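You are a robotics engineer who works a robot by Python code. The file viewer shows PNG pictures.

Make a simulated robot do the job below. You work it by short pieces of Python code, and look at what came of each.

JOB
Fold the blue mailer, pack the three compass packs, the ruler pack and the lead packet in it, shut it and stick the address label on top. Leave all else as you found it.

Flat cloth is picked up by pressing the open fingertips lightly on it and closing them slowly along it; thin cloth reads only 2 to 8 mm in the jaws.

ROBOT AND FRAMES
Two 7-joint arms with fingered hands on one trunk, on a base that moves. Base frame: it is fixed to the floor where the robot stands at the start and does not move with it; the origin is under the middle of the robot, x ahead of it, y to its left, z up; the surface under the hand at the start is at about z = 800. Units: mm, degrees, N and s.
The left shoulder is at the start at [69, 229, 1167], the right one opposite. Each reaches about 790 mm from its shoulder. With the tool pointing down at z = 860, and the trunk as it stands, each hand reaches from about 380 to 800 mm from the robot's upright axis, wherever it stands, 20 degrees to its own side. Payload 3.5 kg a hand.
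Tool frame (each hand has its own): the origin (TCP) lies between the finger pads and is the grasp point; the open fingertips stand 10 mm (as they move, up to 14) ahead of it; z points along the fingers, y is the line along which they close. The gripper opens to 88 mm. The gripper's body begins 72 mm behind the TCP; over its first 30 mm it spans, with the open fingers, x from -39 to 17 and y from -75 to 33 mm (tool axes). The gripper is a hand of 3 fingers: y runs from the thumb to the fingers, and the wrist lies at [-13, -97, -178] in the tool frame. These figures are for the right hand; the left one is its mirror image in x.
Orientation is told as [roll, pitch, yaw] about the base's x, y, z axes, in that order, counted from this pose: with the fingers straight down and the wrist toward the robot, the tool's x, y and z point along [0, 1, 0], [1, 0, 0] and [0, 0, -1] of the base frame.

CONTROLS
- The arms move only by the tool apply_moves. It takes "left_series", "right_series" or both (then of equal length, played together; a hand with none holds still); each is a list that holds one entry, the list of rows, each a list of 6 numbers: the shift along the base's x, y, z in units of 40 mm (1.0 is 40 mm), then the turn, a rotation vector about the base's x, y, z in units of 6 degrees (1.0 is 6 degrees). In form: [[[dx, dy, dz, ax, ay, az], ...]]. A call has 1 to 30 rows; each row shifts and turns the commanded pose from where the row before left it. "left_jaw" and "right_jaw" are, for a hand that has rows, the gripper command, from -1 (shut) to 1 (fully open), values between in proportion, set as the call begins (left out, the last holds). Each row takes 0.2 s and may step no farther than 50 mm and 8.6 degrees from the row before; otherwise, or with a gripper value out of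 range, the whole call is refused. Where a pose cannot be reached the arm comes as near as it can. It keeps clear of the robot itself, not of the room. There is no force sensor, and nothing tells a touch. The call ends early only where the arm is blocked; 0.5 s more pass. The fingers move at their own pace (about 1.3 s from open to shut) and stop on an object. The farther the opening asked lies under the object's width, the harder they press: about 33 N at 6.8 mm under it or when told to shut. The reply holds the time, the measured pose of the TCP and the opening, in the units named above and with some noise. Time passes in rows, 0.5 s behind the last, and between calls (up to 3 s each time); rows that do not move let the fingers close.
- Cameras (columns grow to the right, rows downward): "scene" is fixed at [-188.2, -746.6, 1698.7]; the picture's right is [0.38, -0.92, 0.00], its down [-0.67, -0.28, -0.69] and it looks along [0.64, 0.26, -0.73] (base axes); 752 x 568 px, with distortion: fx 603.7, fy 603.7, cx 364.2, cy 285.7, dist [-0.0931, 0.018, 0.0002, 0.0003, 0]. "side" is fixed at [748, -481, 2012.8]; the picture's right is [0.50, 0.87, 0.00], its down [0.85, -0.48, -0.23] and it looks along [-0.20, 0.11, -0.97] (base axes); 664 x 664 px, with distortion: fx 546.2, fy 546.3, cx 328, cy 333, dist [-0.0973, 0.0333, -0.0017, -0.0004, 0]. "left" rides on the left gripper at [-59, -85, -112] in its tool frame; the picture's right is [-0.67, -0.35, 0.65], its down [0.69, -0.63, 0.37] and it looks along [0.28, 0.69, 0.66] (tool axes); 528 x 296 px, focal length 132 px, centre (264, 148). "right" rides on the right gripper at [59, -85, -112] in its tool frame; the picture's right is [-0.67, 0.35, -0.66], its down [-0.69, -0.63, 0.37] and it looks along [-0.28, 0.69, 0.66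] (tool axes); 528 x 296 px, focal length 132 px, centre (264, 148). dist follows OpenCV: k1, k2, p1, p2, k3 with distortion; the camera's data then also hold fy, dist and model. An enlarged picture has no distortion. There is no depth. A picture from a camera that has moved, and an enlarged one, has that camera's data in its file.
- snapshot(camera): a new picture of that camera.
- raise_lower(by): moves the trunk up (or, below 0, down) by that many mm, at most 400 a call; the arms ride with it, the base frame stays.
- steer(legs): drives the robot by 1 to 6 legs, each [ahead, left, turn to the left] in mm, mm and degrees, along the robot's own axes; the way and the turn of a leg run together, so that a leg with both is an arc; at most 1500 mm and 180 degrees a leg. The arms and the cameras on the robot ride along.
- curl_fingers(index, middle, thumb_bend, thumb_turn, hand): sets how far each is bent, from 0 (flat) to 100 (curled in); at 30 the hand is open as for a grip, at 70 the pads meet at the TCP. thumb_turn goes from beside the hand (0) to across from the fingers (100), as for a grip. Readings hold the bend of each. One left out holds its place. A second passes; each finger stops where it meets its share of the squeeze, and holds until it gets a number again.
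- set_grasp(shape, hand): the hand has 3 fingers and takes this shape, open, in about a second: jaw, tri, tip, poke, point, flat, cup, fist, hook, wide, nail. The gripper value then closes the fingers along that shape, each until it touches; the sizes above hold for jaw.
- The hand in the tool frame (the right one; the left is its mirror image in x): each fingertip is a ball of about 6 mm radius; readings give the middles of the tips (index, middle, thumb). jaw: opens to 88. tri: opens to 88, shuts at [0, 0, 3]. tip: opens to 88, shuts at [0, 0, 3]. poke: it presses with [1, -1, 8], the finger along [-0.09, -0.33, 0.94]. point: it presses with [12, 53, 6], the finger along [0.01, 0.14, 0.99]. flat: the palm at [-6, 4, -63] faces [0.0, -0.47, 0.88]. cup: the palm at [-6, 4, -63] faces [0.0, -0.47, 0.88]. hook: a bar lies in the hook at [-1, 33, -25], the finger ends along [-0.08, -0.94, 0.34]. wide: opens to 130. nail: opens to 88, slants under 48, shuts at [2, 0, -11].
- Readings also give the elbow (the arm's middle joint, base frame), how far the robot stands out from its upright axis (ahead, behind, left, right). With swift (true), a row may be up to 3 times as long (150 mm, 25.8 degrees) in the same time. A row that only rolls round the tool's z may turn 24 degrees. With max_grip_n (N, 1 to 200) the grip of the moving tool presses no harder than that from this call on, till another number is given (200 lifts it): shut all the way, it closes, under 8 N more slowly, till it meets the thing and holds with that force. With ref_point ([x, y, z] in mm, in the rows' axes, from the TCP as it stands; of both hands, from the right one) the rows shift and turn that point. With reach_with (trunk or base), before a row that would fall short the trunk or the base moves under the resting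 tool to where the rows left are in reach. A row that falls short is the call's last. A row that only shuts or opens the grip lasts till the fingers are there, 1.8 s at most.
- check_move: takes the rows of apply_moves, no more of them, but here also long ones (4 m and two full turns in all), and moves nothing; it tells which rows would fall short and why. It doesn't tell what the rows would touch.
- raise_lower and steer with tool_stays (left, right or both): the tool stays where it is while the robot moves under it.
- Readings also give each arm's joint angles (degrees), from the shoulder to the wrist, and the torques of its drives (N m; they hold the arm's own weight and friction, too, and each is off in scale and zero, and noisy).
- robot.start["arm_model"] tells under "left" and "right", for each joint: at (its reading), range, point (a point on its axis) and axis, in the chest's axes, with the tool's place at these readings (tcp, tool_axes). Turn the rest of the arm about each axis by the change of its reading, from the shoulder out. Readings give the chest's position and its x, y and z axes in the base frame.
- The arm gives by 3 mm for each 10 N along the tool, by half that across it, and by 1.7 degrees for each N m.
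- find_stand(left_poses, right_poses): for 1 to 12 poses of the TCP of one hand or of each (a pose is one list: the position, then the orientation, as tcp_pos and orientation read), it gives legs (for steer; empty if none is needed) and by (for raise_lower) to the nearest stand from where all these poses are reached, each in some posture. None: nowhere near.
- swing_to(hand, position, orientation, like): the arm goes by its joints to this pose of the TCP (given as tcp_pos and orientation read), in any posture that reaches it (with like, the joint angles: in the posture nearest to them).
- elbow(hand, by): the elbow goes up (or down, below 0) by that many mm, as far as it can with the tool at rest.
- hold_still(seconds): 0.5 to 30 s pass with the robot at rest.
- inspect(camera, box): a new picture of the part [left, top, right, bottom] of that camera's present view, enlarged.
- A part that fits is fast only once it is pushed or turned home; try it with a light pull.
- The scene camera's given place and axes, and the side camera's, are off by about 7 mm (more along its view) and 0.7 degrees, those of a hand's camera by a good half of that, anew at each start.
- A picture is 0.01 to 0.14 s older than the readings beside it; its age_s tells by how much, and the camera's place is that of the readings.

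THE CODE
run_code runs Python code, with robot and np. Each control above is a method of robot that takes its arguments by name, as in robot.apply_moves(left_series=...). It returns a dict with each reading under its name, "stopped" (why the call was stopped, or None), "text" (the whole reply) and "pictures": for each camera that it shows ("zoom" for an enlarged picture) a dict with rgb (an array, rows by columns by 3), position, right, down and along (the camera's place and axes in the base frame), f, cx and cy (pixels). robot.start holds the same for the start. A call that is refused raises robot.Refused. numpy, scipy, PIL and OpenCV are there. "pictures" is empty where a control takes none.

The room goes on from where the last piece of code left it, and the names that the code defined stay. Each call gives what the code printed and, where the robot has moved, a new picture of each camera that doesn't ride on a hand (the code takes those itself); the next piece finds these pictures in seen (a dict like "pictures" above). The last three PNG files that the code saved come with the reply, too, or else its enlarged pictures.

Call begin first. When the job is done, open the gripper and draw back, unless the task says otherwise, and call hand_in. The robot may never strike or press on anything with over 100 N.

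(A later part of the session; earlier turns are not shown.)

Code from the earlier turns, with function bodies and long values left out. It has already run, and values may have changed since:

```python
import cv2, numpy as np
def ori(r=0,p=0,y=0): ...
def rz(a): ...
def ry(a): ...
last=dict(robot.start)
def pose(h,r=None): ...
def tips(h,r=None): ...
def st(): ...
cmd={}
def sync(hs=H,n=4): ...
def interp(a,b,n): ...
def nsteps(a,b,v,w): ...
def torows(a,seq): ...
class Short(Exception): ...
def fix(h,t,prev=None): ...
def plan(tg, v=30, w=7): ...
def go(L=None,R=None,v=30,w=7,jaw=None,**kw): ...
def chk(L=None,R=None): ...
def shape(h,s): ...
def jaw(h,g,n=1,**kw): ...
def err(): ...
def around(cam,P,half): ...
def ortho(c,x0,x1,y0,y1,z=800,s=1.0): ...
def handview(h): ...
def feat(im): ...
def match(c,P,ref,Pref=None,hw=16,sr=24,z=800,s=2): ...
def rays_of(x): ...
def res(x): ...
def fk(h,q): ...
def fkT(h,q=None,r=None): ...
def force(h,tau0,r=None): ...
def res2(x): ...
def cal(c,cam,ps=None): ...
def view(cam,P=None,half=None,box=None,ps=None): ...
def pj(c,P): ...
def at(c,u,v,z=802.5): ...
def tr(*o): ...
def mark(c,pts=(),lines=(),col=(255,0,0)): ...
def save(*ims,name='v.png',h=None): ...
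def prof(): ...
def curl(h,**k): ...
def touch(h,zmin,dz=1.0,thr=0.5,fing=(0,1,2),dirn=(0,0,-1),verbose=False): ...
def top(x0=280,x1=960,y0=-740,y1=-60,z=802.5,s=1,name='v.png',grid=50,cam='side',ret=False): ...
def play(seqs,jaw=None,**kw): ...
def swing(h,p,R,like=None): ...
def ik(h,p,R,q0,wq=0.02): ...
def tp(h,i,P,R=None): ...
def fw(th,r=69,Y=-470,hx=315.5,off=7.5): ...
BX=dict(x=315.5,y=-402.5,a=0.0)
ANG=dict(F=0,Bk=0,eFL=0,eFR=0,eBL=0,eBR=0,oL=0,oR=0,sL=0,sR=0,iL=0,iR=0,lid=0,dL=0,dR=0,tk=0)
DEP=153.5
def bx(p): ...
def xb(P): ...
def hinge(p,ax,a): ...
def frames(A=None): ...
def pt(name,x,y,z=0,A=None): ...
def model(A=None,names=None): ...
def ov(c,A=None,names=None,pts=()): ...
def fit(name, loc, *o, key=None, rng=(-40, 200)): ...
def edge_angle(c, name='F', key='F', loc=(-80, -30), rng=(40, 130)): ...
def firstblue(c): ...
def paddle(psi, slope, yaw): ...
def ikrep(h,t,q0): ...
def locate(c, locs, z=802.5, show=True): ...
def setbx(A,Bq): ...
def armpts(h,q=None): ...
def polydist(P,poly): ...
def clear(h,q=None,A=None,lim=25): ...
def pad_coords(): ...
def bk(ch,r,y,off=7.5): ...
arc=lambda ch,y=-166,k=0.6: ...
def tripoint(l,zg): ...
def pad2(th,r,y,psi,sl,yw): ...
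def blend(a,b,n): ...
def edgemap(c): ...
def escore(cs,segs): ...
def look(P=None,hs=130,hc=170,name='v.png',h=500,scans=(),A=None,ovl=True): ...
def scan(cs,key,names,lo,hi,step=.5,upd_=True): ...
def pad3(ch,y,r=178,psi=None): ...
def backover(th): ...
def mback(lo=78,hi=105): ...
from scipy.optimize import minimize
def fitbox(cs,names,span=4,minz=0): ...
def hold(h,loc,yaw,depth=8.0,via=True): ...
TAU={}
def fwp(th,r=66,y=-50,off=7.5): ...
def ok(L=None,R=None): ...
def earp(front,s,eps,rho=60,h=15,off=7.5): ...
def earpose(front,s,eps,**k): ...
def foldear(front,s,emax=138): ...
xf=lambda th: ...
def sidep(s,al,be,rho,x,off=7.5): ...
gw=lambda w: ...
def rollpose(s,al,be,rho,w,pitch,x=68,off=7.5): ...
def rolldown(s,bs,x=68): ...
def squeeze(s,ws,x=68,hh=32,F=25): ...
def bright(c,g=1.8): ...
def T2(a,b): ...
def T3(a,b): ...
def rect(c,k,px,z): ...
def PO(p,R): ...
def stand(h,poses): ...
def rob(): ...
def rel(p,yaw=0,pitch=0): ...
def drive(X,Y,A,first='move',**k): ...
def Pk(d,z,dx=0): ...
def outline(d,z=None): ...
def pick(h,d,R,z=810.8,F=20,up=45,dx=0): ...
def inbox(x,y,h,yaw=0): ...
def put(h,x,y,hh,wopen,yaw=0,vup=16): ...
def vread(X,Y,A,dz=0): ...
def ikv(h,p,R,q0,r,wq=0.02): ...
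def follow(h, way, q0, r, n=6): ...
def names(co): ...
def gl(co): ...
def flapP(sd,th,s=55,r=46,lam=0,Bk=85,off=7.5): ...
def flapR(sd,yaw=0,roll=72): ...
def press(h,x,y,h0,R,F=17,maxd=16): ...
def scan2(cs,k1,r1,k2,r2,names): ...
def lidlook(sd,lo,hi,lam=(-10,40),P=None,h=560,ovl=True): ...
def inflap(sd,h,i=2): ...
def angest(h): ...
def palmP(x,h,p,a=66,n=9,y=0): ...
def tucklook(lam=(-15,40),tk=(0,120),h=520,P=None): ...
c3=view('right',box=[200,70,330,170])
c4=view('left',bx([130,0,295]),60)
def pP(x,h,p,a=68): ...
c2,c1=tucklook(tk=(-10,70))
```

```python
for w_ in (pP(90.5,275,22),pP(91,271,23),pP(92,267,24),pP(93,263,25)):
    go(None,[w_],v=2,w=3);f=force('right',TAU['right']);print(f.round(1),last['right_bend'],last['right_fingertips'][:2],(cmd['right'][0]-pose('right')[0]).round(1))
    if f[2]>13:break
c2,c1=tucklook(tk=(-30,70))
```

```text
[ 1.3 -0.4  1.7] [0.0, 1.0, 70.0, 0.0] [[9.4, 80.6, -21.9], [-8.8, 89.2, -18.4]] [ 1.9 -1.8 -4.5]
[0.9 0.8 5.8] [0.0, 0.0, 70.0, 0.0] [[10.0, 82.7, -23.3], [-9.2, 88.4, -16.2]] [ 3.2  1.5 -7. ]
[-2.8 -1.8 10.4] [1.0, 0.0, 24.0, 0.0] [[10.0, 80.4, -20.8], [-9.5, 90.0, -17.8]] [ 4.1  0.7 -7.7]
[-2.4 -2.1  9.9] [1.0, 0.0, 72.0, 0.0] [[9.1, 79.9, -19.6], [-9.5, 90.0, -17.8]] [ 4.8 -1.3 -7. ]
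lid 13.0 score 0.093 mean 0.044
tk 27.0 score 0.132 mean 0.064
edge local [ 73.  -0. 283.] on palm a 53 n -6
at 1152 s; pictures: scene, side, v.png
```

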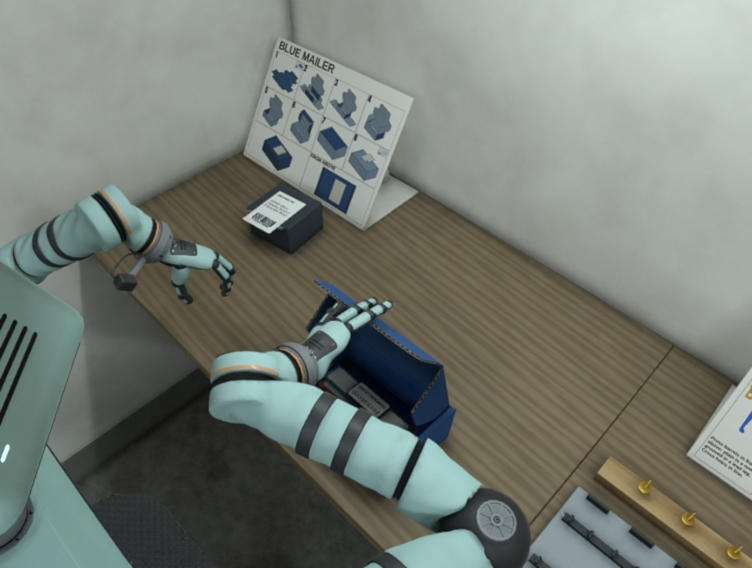

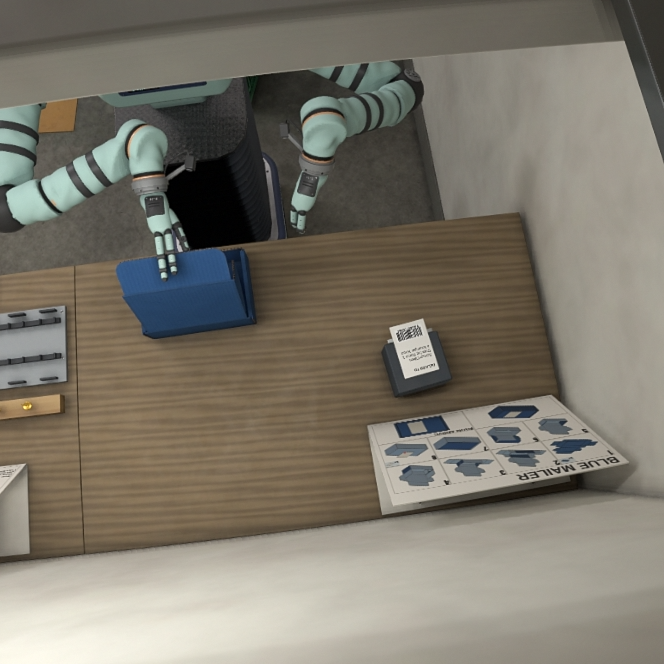

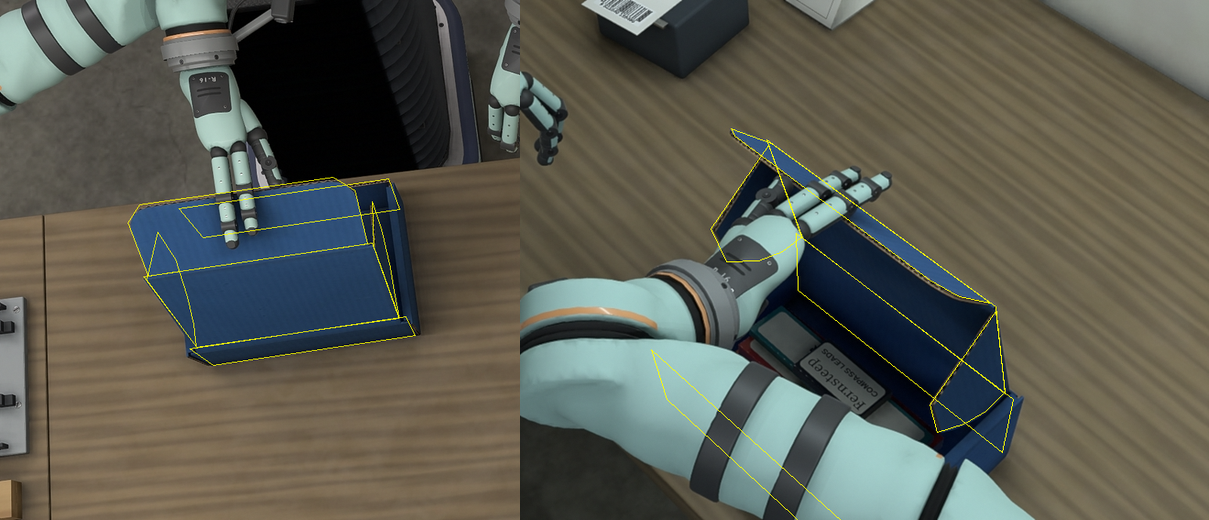

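```python
def pQ(x,h,p,a=55,n=-4): return palmP(x,h,p,a=a,n=n)
print(xb(cmd['right'][0]),xb(pQ(75,277,25)[0]))
for w_ in (pQ(78,273,36),pQ(81,265,46),pQ(82,249,52)):
    go(None,[w_],v=4,w=2.5);f=force('right',TAU['right']);print(f.round(1),(cmd['right'][0]-pose('right')[0]).round(1))
ANG['Bk']=86.;c2,c1=tucklook(tk=(20,110))
```

```text
[ 48.6   0.  213.9] [ 43.    0.  217.2]
[ 0.3 -1.7  4.8] [ 4.7 -0.7 -4.8]
[4.7 3.6 0.7] [ 4.  -1.3 -3.3]
[5.3 2.6 0.7] [ 3.4  0.1 -4.3]
lid 8.5 score 0.073 mean 0.040
tk 65.0 score 0.092 mean 0.054
edge local [ 79.   0. 256.] on palm a 56 n -6
at 1156 s; pictures: scene, side, v.png
```

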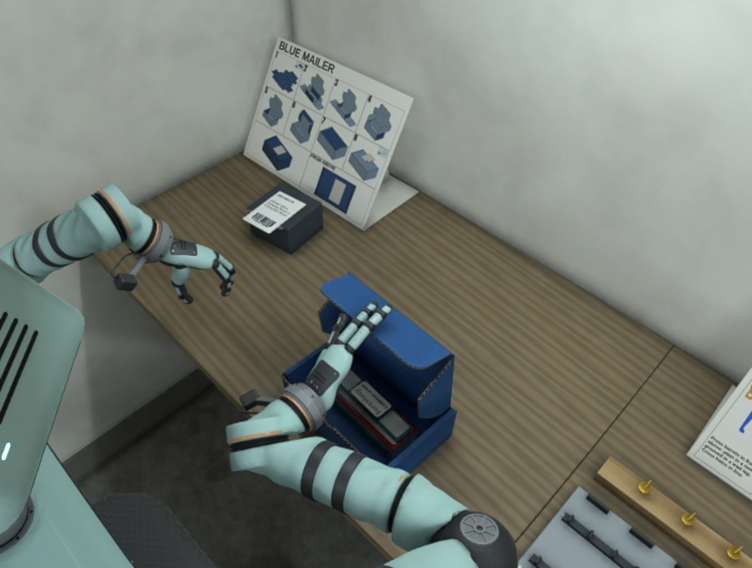

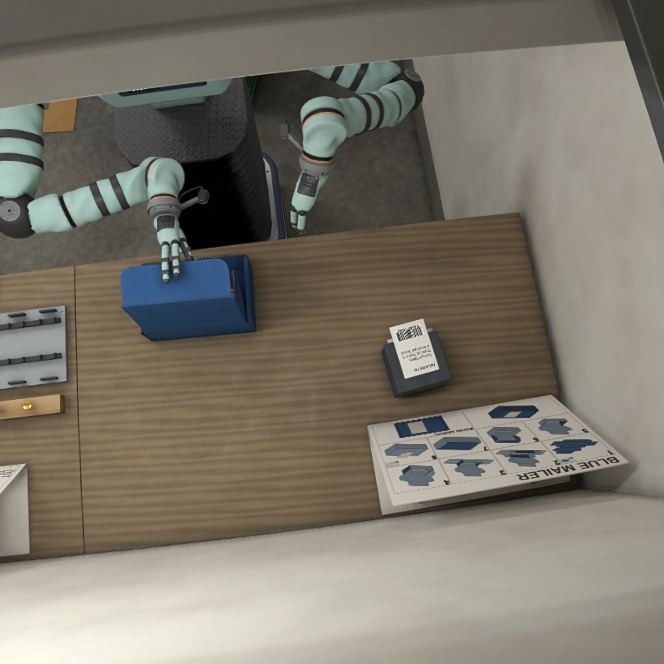

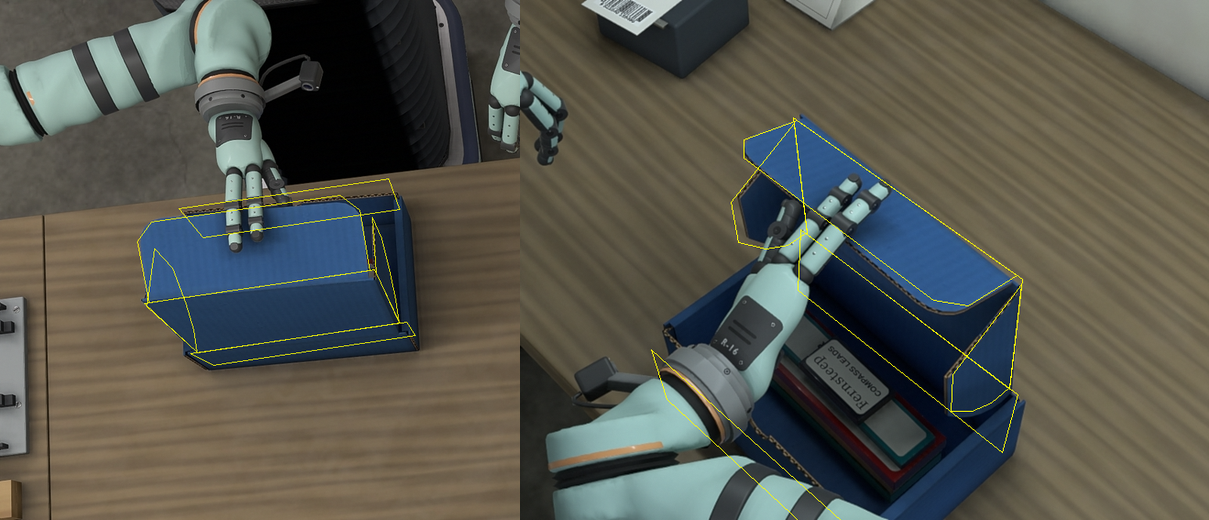

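```python
def fitall(cs,keys,names,x0=None,st_=None):
    def f(x):
        BX.update(x=float(x[0]),y=float(x[1]),a=float(x[2]));ANG.update({k:float(v) for k,v in zip(keys,x[3:])})
        return -escore(cs,[(P[i],P[i+1]) for P in model(None,names) for i in range(len(P)-1) if max(P[i][2],P[i+1][2])>812])
    x0=np.array([BX['x'],BX['y'],BX['a']]+[ANG[k] for k in keys]) if x0 is None else np.array(x0,float)
    best=None
    for t in range(6):
        xs=(x0 if best is None else best.x)+(np.random.randn(len(x0))*np.r_[2,2,.7,[1.5]*len(keys)] if t else 0)
        s=minimize(f,xs,method='Nelder-Mead',options=dict(initial_simplex=xs+np.r_[[np.zeros(len(x0))],np.diag([2,2,.7]+[2]*len(keys))],xatol=.15,fatol=2e-4,maxfev=350))
        if best is None or s.fun<best.fun:best=s
    f(best.x);print({k:round(v,1) for k,v in BX.items()},{k:round(ANG[k],1) for k in keys},'%.3f'%-best.fun)
NM=['lid','tk','dL','dR','Bk','F','oL','oR']
fitall([c1,c2],['Bk','lid','tk'],NM,[407,-404,-2,86,9,70])
save(ov(c2,None,NM),ov(c1,None,NM),h=560)
```

```text
{'x': 406.8, 'y': -395.1, 'a': -2.2} {'Bk': 85.8, 'lid': 11.8, 'tk': 65.2} 0.105
at 1156 s; pictures: v.png
```

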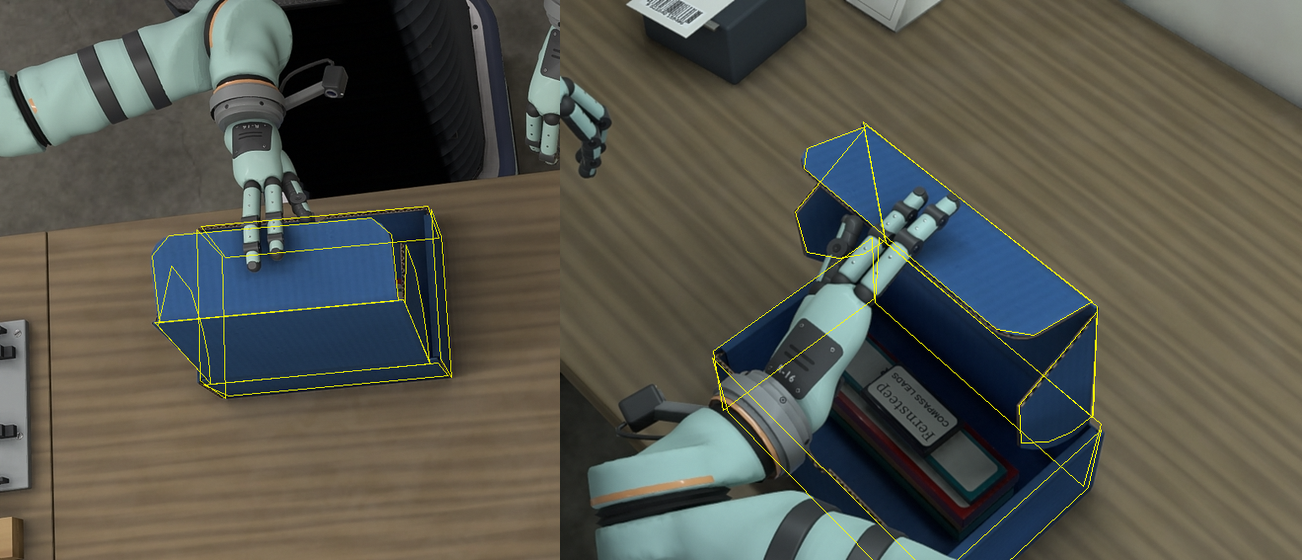

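```python
e=pt('tk',DEP+304,0,0);p,R=cmd['right'];q=R.T@(e-p)-[0,4,-63];aa,nn=q@[0,.88,.47],q@[0,-.47,.88];print(xb(e),aa,nn,q[0])
yy=xb(e-R@[q[0],0,0])[1];print(yy)
for w_ in (palmP(74,236,56,aa,nn,yy),palmP(79,218,61,aa,nn,yy),palmP(83,208,64,aa,nn,yy)):
    go(None,[w_],v=4,w=2.5);f=force('right',TAU['right']);print(f.round(1),(cmd['right'][0]-pose('right')[0]).round(1))
clear('right')
c2=view('side',bx([110,0,170]),125);c1=view('scene',bx([110,0,170]),165)
fitall([c1,c2],['Bk','lid','tk'],NM,[410,-395,-2.5,86,8,100])
save(ov(c2,None,NM),ov(c1,None,NM),h=560)
```

```text
[ 69.9   0.  251.1] 53.37706171069867 -6.862590611287331 3.0890482328623508
-3.0841176179225425
[ 6.2  1.3 -0.4] [ 3.9  0.7 -3. ]
[ 5.5  1.6 -2.2] [ 3.   1.3 -2.6]
[ 5.8 -0.2 -2.1] [ 2.7  0.3 -1.7]
right clear []
{'x': 418.4, 'y': -396.7, 'a': -3.8} {'Bk': 90.2, 'lid': 3.7, 'tk': 104.3} 0.107
at 1161 s; pictures: scene, side, v.png
```

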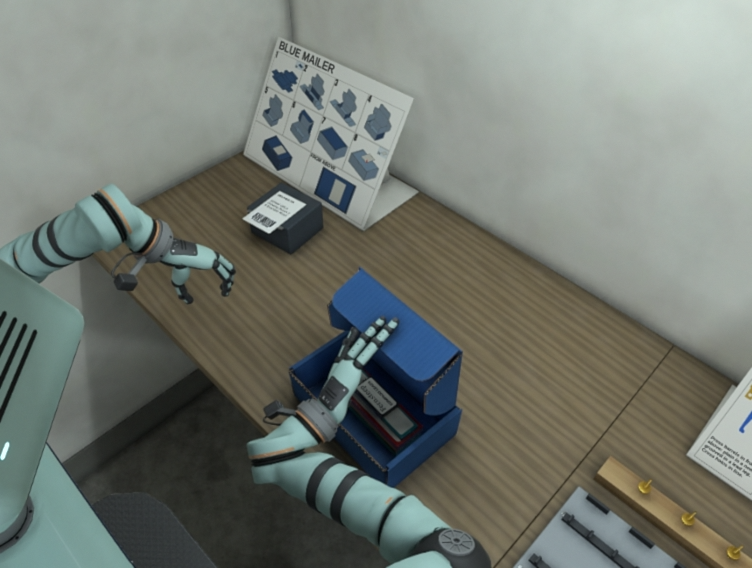

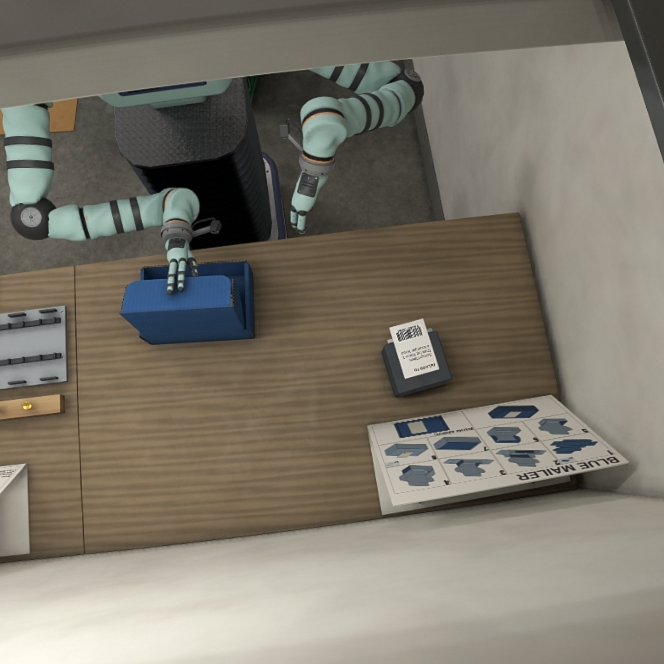

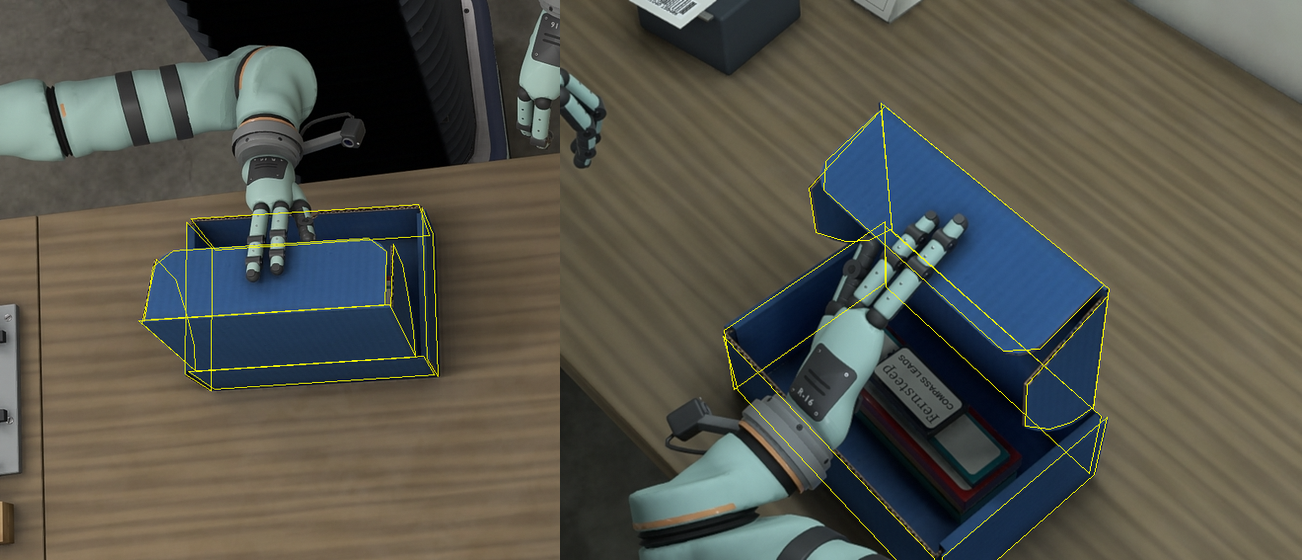

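```python
go(None,[palmP(70,235,57,aa,nn,0),palmP(68,262,48,aa,nn,0),palmP(66,305,40,aa,nn,0)],v=7,w=3)
go(None,[palmP(20,340,28,aa,nn,-40)],v=20)
c2=view('side',bx([100,0,150]),125);c1=view('scene',bx([100,0,150]),165)
scan([c1,c2],'tk',['tk'],40,100,1)
fitall([c1,c2],['Bk','lid','tk','F'],NM)
fitall([c1,c2],['Bk','lid','tk','F','dL','dR'],NM)
save(ov(c2,None,NM),ov(c1,None,NM),h=600)
```

```text
tk 67.0 score 0.158 mean 0.094
{'x': 418.6, 'y': -396.6, 'a': -3.8} {'Bk': 90.1, 'lid': 3.8, 'tk': 67.4, 'F': 88.0} 0.108
{'x': 418.5, 'y': -396.5, 'a': -3.9} {'Bk': 90.1, 'lid': 3.7, 'tk': 67.4, 'F': 87.9, 'dL': 90.1, 'dR': 89.1} 0.109
at 1166 s; pictures: scene, side, v.png
```

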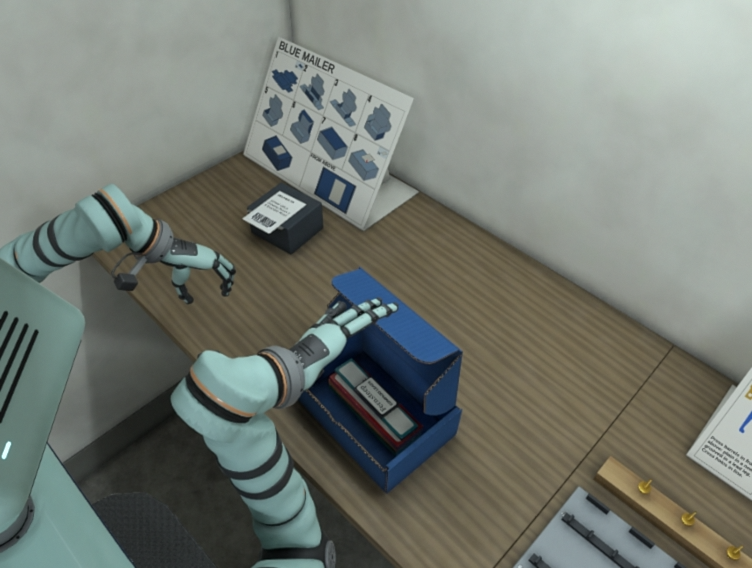

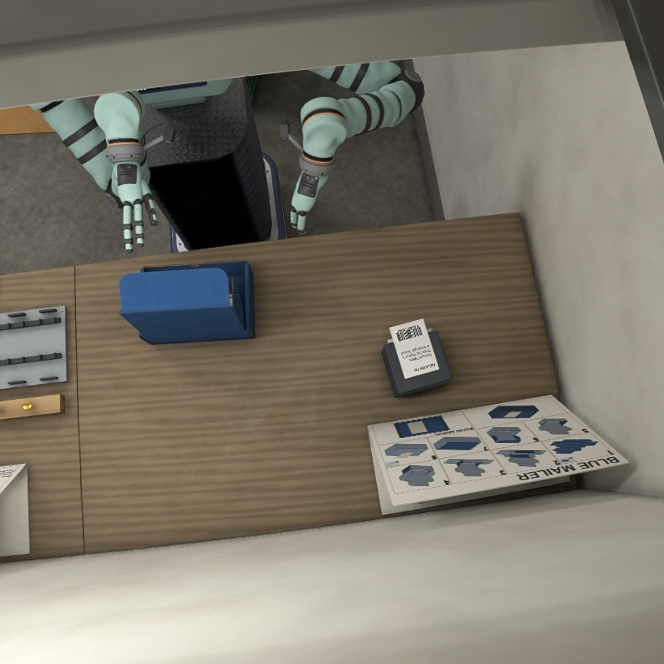

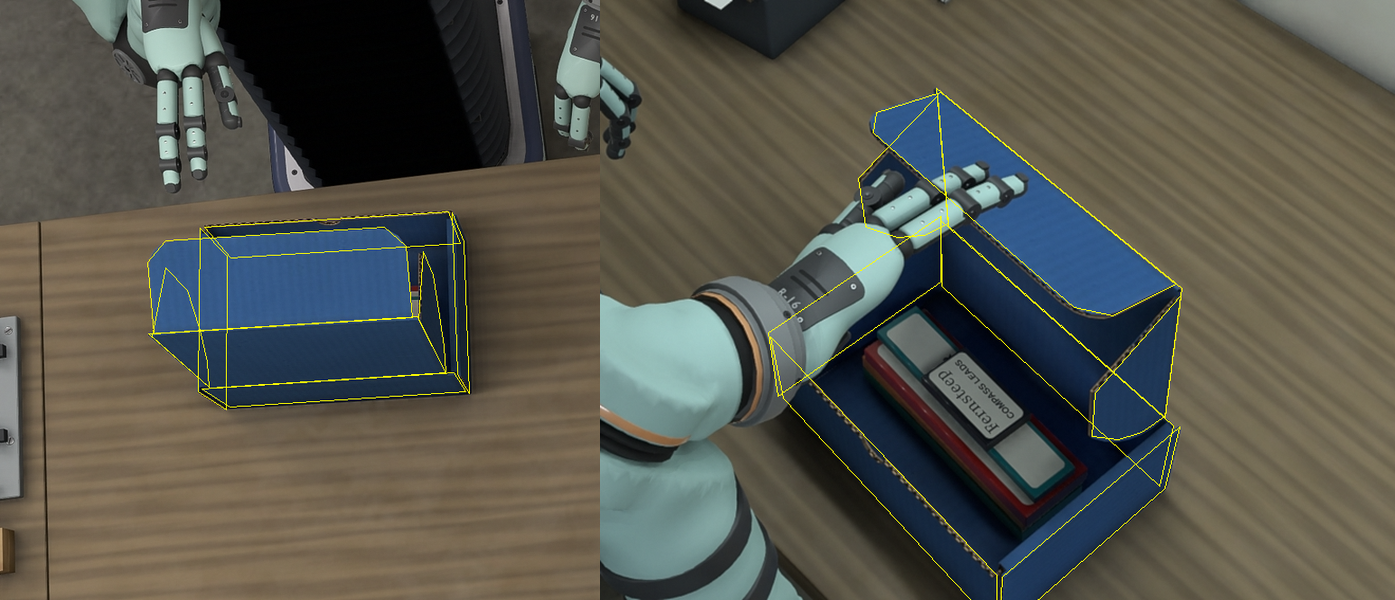

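```python
st()
def crease(lam): return (153.5-150.5*np.sin(np.radians(lam)),80.5+150.5*np.cos(np.radians(lam)))
def pS(x,h,p,yaw=0,a=72,n=5,y=0):
    R=rz(BX['a']+yaw)@ori(0,-p,0);C=np.array([0,4,-63.])+a*np.array([0,.88,.47])+n*np.array([0,-.47,.88])
    return (bx([x,y,h])-R@C,R)
def cS(lam,p,yaw=0,dh=1.5): x,h=crease(lam);return pS(x,h+dh,p,yaw)
way=[pS(140,290,12),cS(4,8,dh=12),cS(4,8),cS(15,10),cS(30,18,3),cS(45,22,8),cS(60,24,14),cS(74,24,18)]
follow('right',[cmd['right']]+way,last['right_joint angles'],last)
if ok(None,way):
    go(None,way[:2],v=20);go(None,way[2:5],v=7,w=3)
    c2=view('side',bx([80,0,130]),110);c1=view('scene',bx([80,0,130]),150)
    scan([c1,c2],'lid',['lid','tk','dL','dR'],10,50,1);fitall([c1,c2],['lid','tk'],NM)
    save(ov(c2,None,NM),ov(c1,None,NM),h=560)
```

```text
left [ 386.4 -141.9  991.4] [ -0.1  -0.1 -25. ] w 43.4 jaw J [30.9, 65.9, 2.6, 134.6, 106.0, -108.7, 62.0] elb [ 147.8   99.2 1019.6]
right [ 406.3 -436.5 1077.7] [  0.1 -27.9  -4. ] w 0.1 flat J [53.7, -12.8, -26.5, 132.9, 36.2, -165.4, 90.9] elb [ 226.4 -527.1  916.6]
robot [ -35.  -403.8] 0.0 trunk [-204.0, 251.0] t 1166.0
  e0.0 [  66.  -10.  -14.  104.   44. -152.   90.] elb [ 273. -527.  965.] wr [ 409. -409. 1171.]
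  e0.0 [  61.   -8.  -16.  103.   44. -149.   90.] elb [ 264. -541.  947.] wr [ 418. -409. 1134.]
  e0.0 [  60.   -7.  -18.  103.   44. -146.   90.] elb [ 263. -548.  941.] wr [ 418. -409. 1124.]
  e0.0 [  55.   -8.  -21.  110.   41. -150.   92.] elb [ 244. -544.  922.] wr [ 386. -407. 1114.]
  e0.0 [  48.   -0.  -34.  120.   36. -142.   94.] elb [ 229. -590.  894.] wr [ 340. -412. 1078.]
  e0.0 [  43.    9.  -43.  128.   32. -133.   94.] elb [ 217. -637.  880.] wr [ 307. -424. 1043.]
  e0.0 [  41.   18.  -51.  132.   28. -122.   95.] elb [ 209. -689.  879.] wr [ 284. -439. 1006.]
  e0.0 [  39.   25.  -57.  133.   23. -111.   95.] elb [ 202. -723.  884.] wr [ 273. -449.  972.]
lid 26.0 score 0.108 mean 0.045
{'x': 419.4, 'y': -396.2, 'a': -3.9} {'lid': 26.5, 'tk': 67.1} 0.101
at 1171 s; pictures: scene, side, v.png
```

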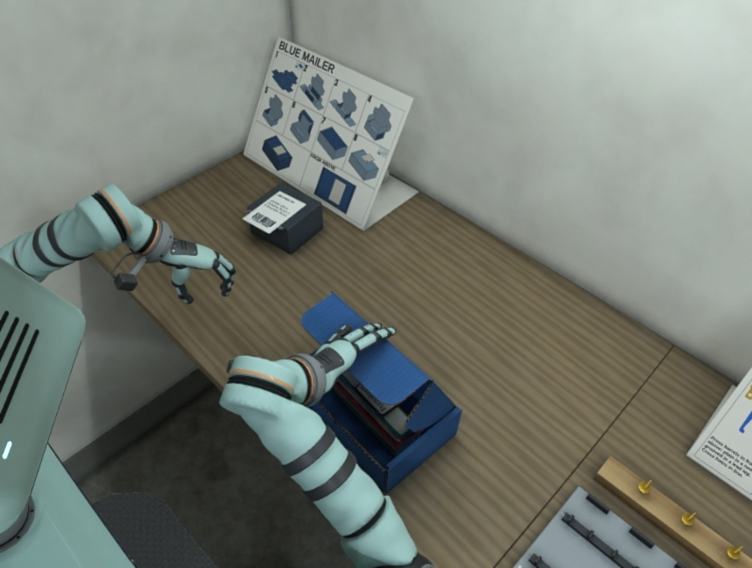

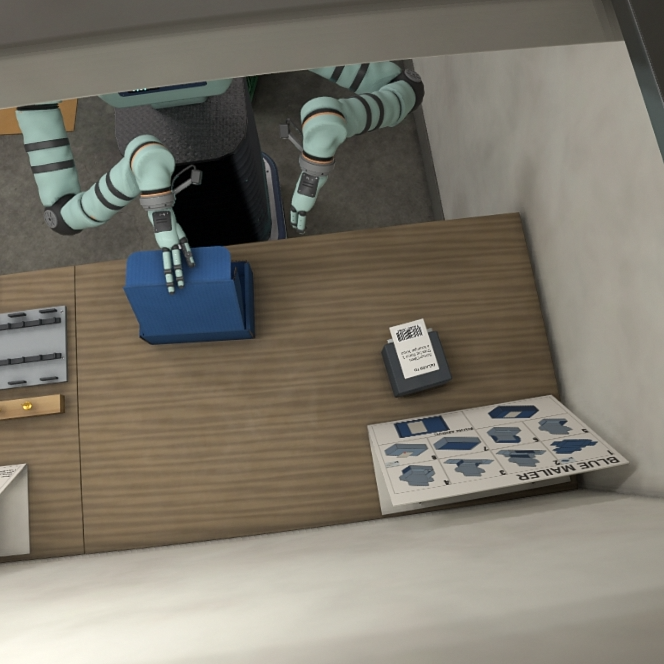

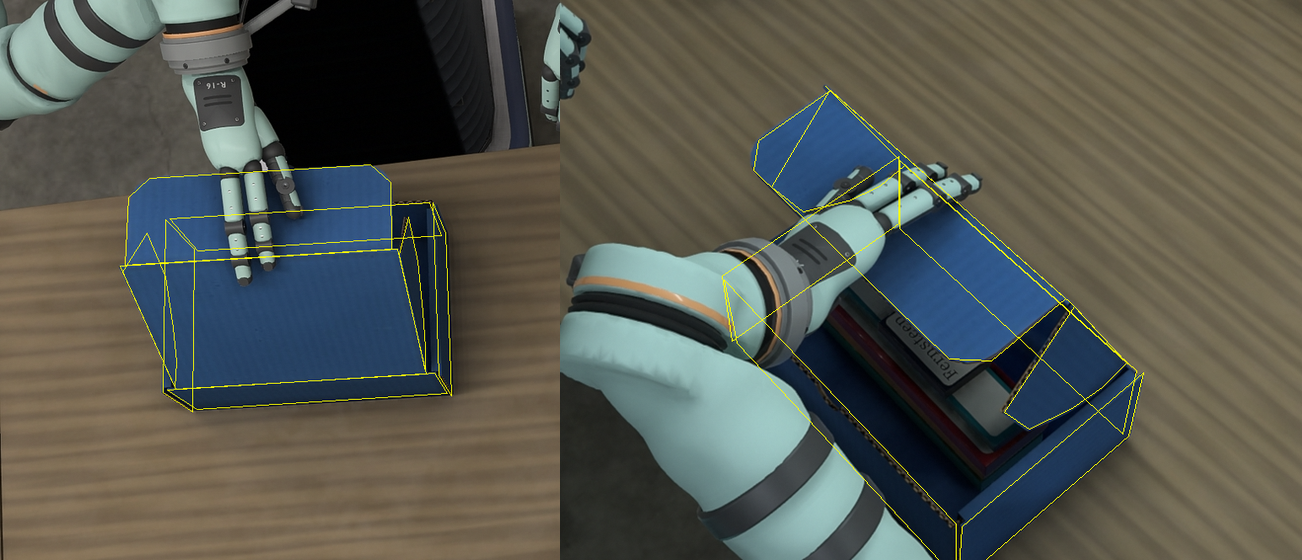

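```python
go(None,[cS(42,22,7,0),cS(53,24,12,0)],v=6,w=3)
c2=view('side',bx([70,0,110]),100);c1=view('scene',bx([70,0,110]),140);c3=view('left',bx([70,60,110]),90)
scan([c1,c2],'lid',['lid','tk','dL','dR'],30,70,1);fitall([c1,c2],['lid','tk'],NM)
save(c2,c1,bright(c3) if 0 else c3,h=480)
```

```text
lid 51.0 score 0.049 mean 0.032
{'x': 414.3, 'y': -396.2, 'a': -2.3} {'lid': 48.8, 'tk': 64.6} 0.098
at 1174 s; pictures: scene, side, v.png
```

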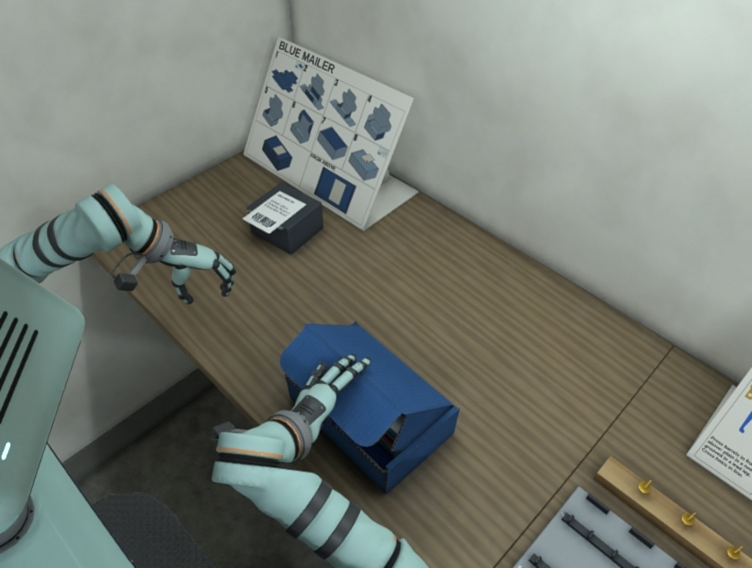

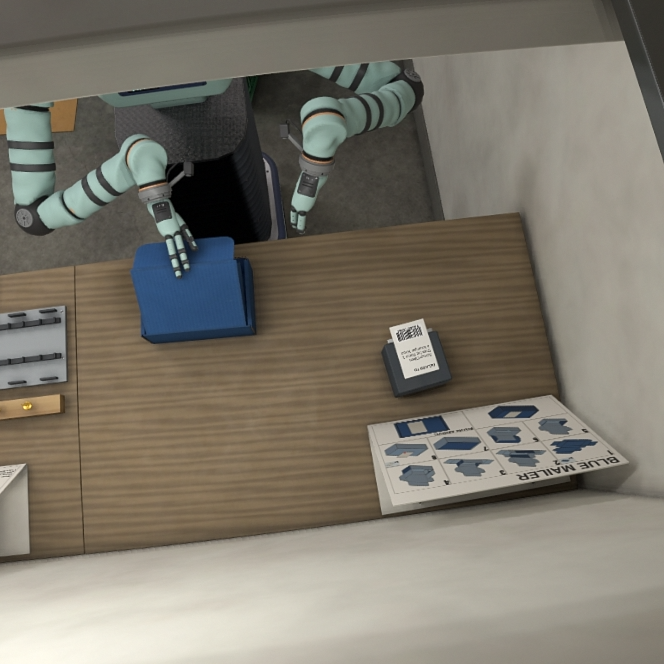

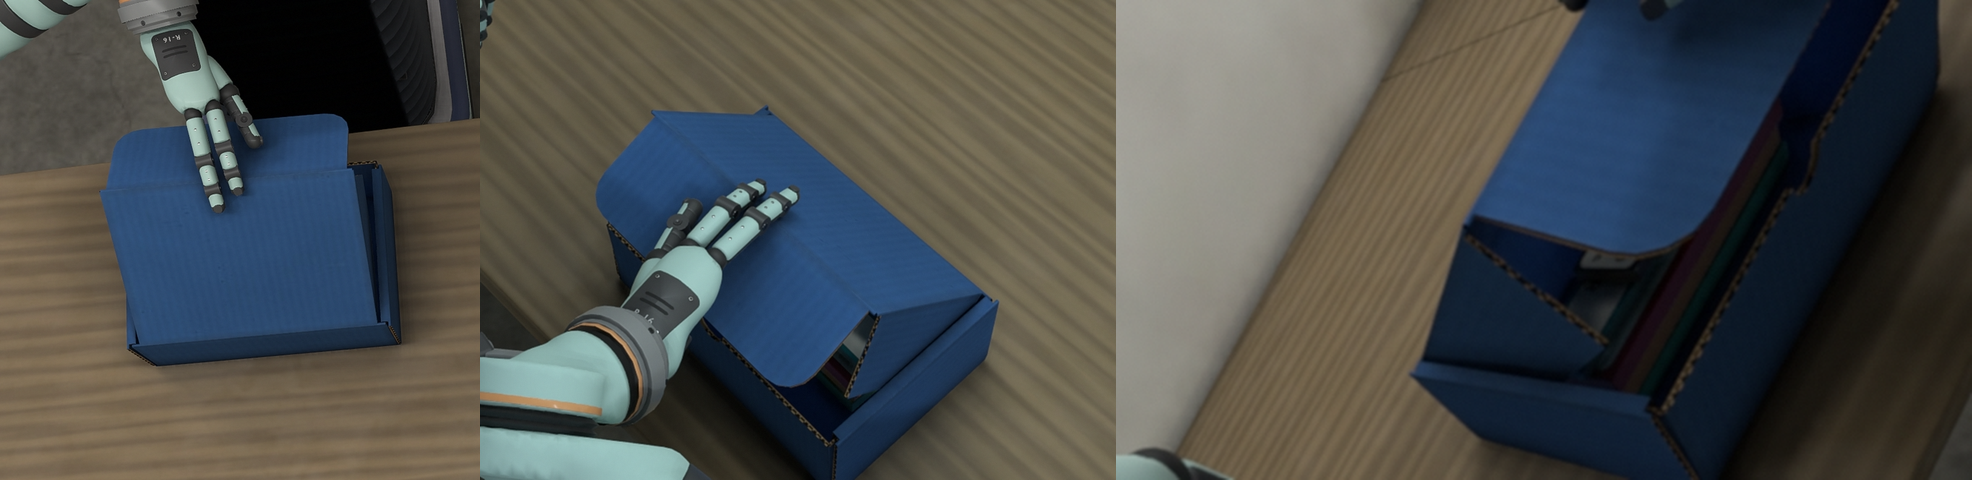

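```python
def cT(lam,p,yaw,dx=5,dh=-1): x,h=crease(lam);return pS(x+dx,h+dh,p,yaw)
go(None,[cT(62,27,15),cT(75,28,18)],v=6,w=3)
c2=view('side',bx([70,0,100]),100);c1=view('scene',bx([70,0,100]),140);c3=view('left',bx([70,60,100]),90)
scan([c1,c2],'lid',['lid','tk','dL','dR'],60,85,1);fitall([c1,c2],['lid','tk'],NM)
save(c2,c1,c3,h=420,name='a.png')
go(None,[cT(60,28,15),cT(45,28,10,dx=-5),cT(30,28,5,dx=-20,dh=5),pS(40,260,28,5)],v=10,w=3)
c2=view('side',bx([70,0,130]),110);c1=view('scene',bx([70,0,130]),150)
scan([c1,c2],'lid',['lid','tk','dL','dR'],15,70,1);fitall([c1,c2],['Bk','lid','tk','F'],NM)
save(ov(c2,None,NM),ov(c1,None,NM),h=560)
```

```text
lid 73.0 score 0.117 mean 0.072
{'x': 414.1, 'y': -396.3, 'a': -2.3} {'lid': 72.8, 'tk': 64.0} 0.103
lid 47.0 score 0.106 mean 0.062
{'x': 414.5, 'y': -396.3, 'a': -2.3} {'Bk': 90.4, 'lid': 46.4, 'tk': 64.7, 'F': 88.0} 0.103
at 1180 s; pictures: scene, side, a.png, v.png
```

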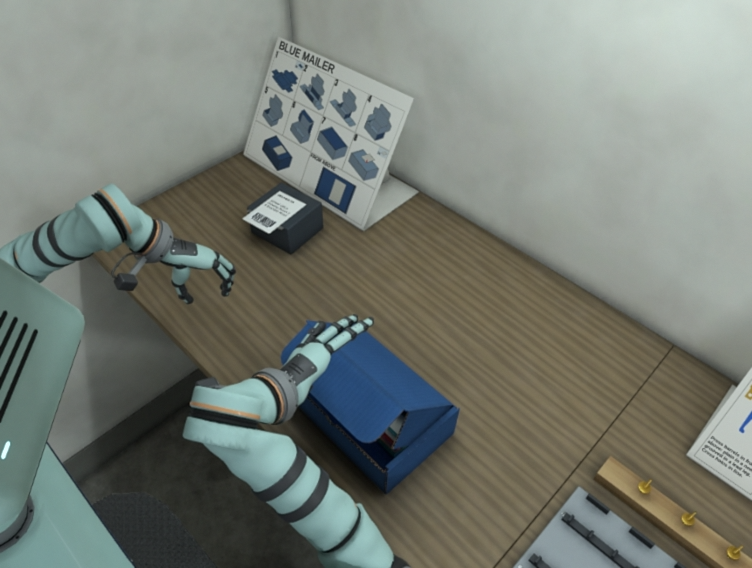

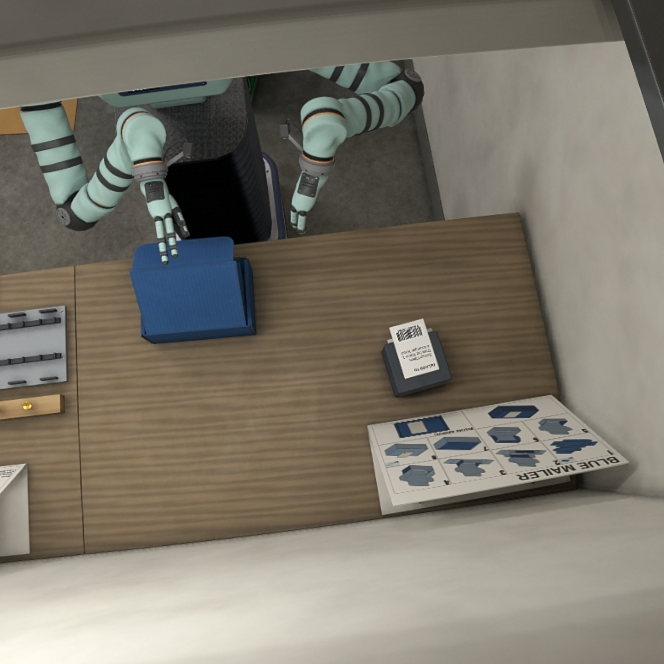

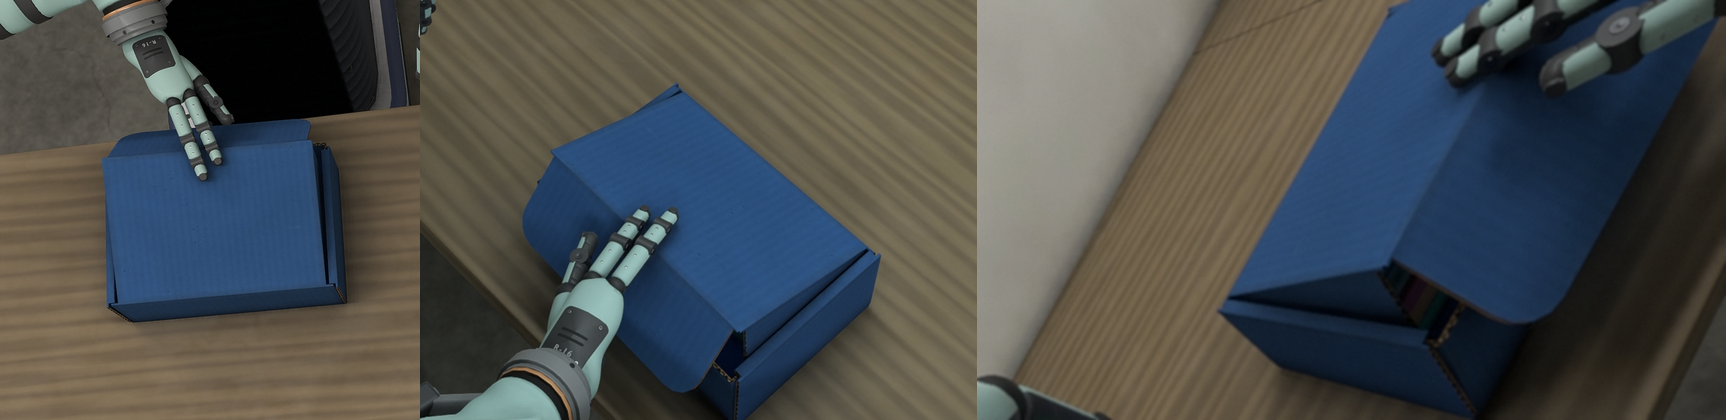

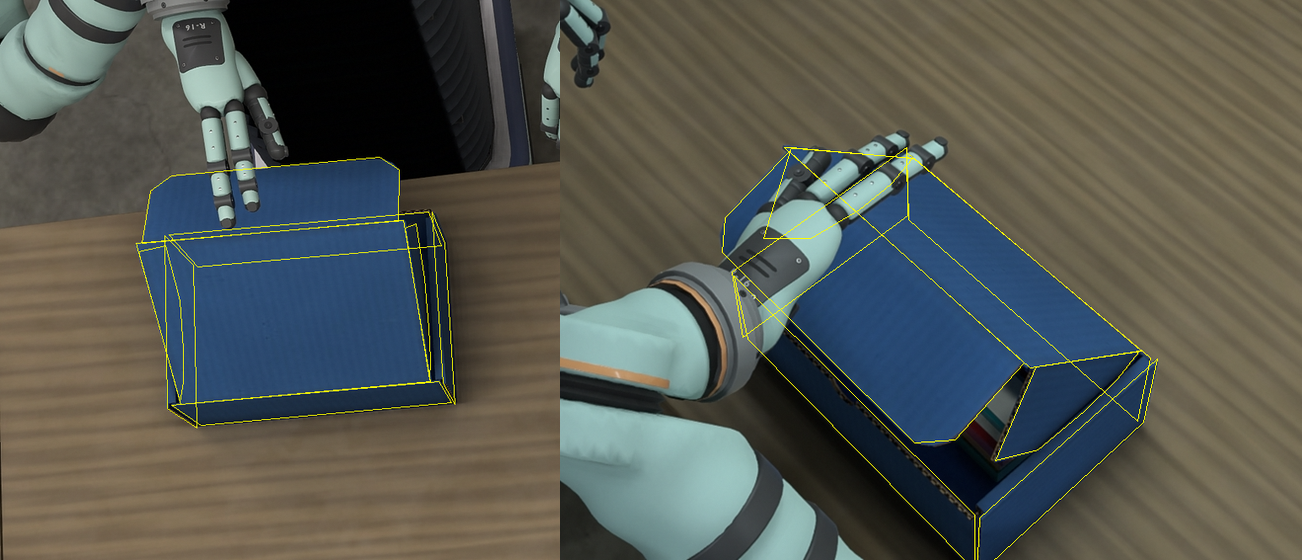

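```python
go(None,[pS(10,275,28,5)],v=20)
shape('right','jaw');jaw('right',gw(50),n=4,max_grip_n=200);jaw('left',1,n=4,max_grip_n=200)
print(last['right_fingertips'],last['left_fingertips'])
RA=rz(BX['a'])@ry(8)@ori(0,0,-87)
def stopP(x,h): 
    f=np.array(last['left_fingertips']);m=(f[0]+f[2])/2;return (bx([x,0,h])-RA@m,RA)
print([xb(stopP(162,62)[0]+RA@np.array(f)).round(1) for f in last['left_fingertips']])
LwA=[(np.array([520,-170,1010.]),ori(0,0,-60)),(bx([195,130,190]),RA),stopP(185,150),stopP(172,66),stopP(162,64)]
q=follow('left',[cmd['left']]+LwA,last['left_joint angles'],last);ok(LwA);clear('left',q,lim=40)
save(view('scene',bx([70,0,130]),150),h=300)
```

```text
[[4.9, 31.8, 3.5], [-8.9, 31.3, 2.9], [-0.3, -31.5, 2.9]] [[-5.1, 47.6, 2.0], [9.7, 49.5, 3.8], [-0.6, -50.1, 1.4]]
[array([162.3, -48.9,  61.7]), array([176.7, -50. ,  57.8]), array([161.7,  48.9,  62.3])]
  e0.0 [  58.   47.   -9.   91.  117. -118.   16.] elb [ 268.   10. 1019.] wr [ 499. -108. 1144.]
  e9.3 [  97.   22.  -18.   11.  114. -120.  -36.] elb [ 350. -172. 1152.] wr [ 633. -210. 1123.]
  e11.8 [  98.   10.  -30.   11.  115. -102.  -37.] elb [ 341. -238. 1133.] wr [ 618. -338. 1085.]
  e8.2 [ 91.   8. -42.  11. 122. -93. -45.] elb [ 337. -238. 1089.] wr [ 610. -339. 1001.]
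  e2.2 [ 91.   8. -48.  11. 127. -94. -45.] elb [ 337. -239. 1087.] wr [ 607. -340.  998.]
left hand would fall short: row 9 (row 9: the arm is stretched; short by 14.0 mm and 3.0 degrees; the last pose is in reach with the trunk moved by -100.0 mm; with reach_with the robot looks for a place from which the rows are in reach)
left clear [(31, 'cam', 'lid'), (37, 'cam', 'dL'), (39, 'fore', 'lid')]
at 1191 s; pictures: scene, side, v.png
```

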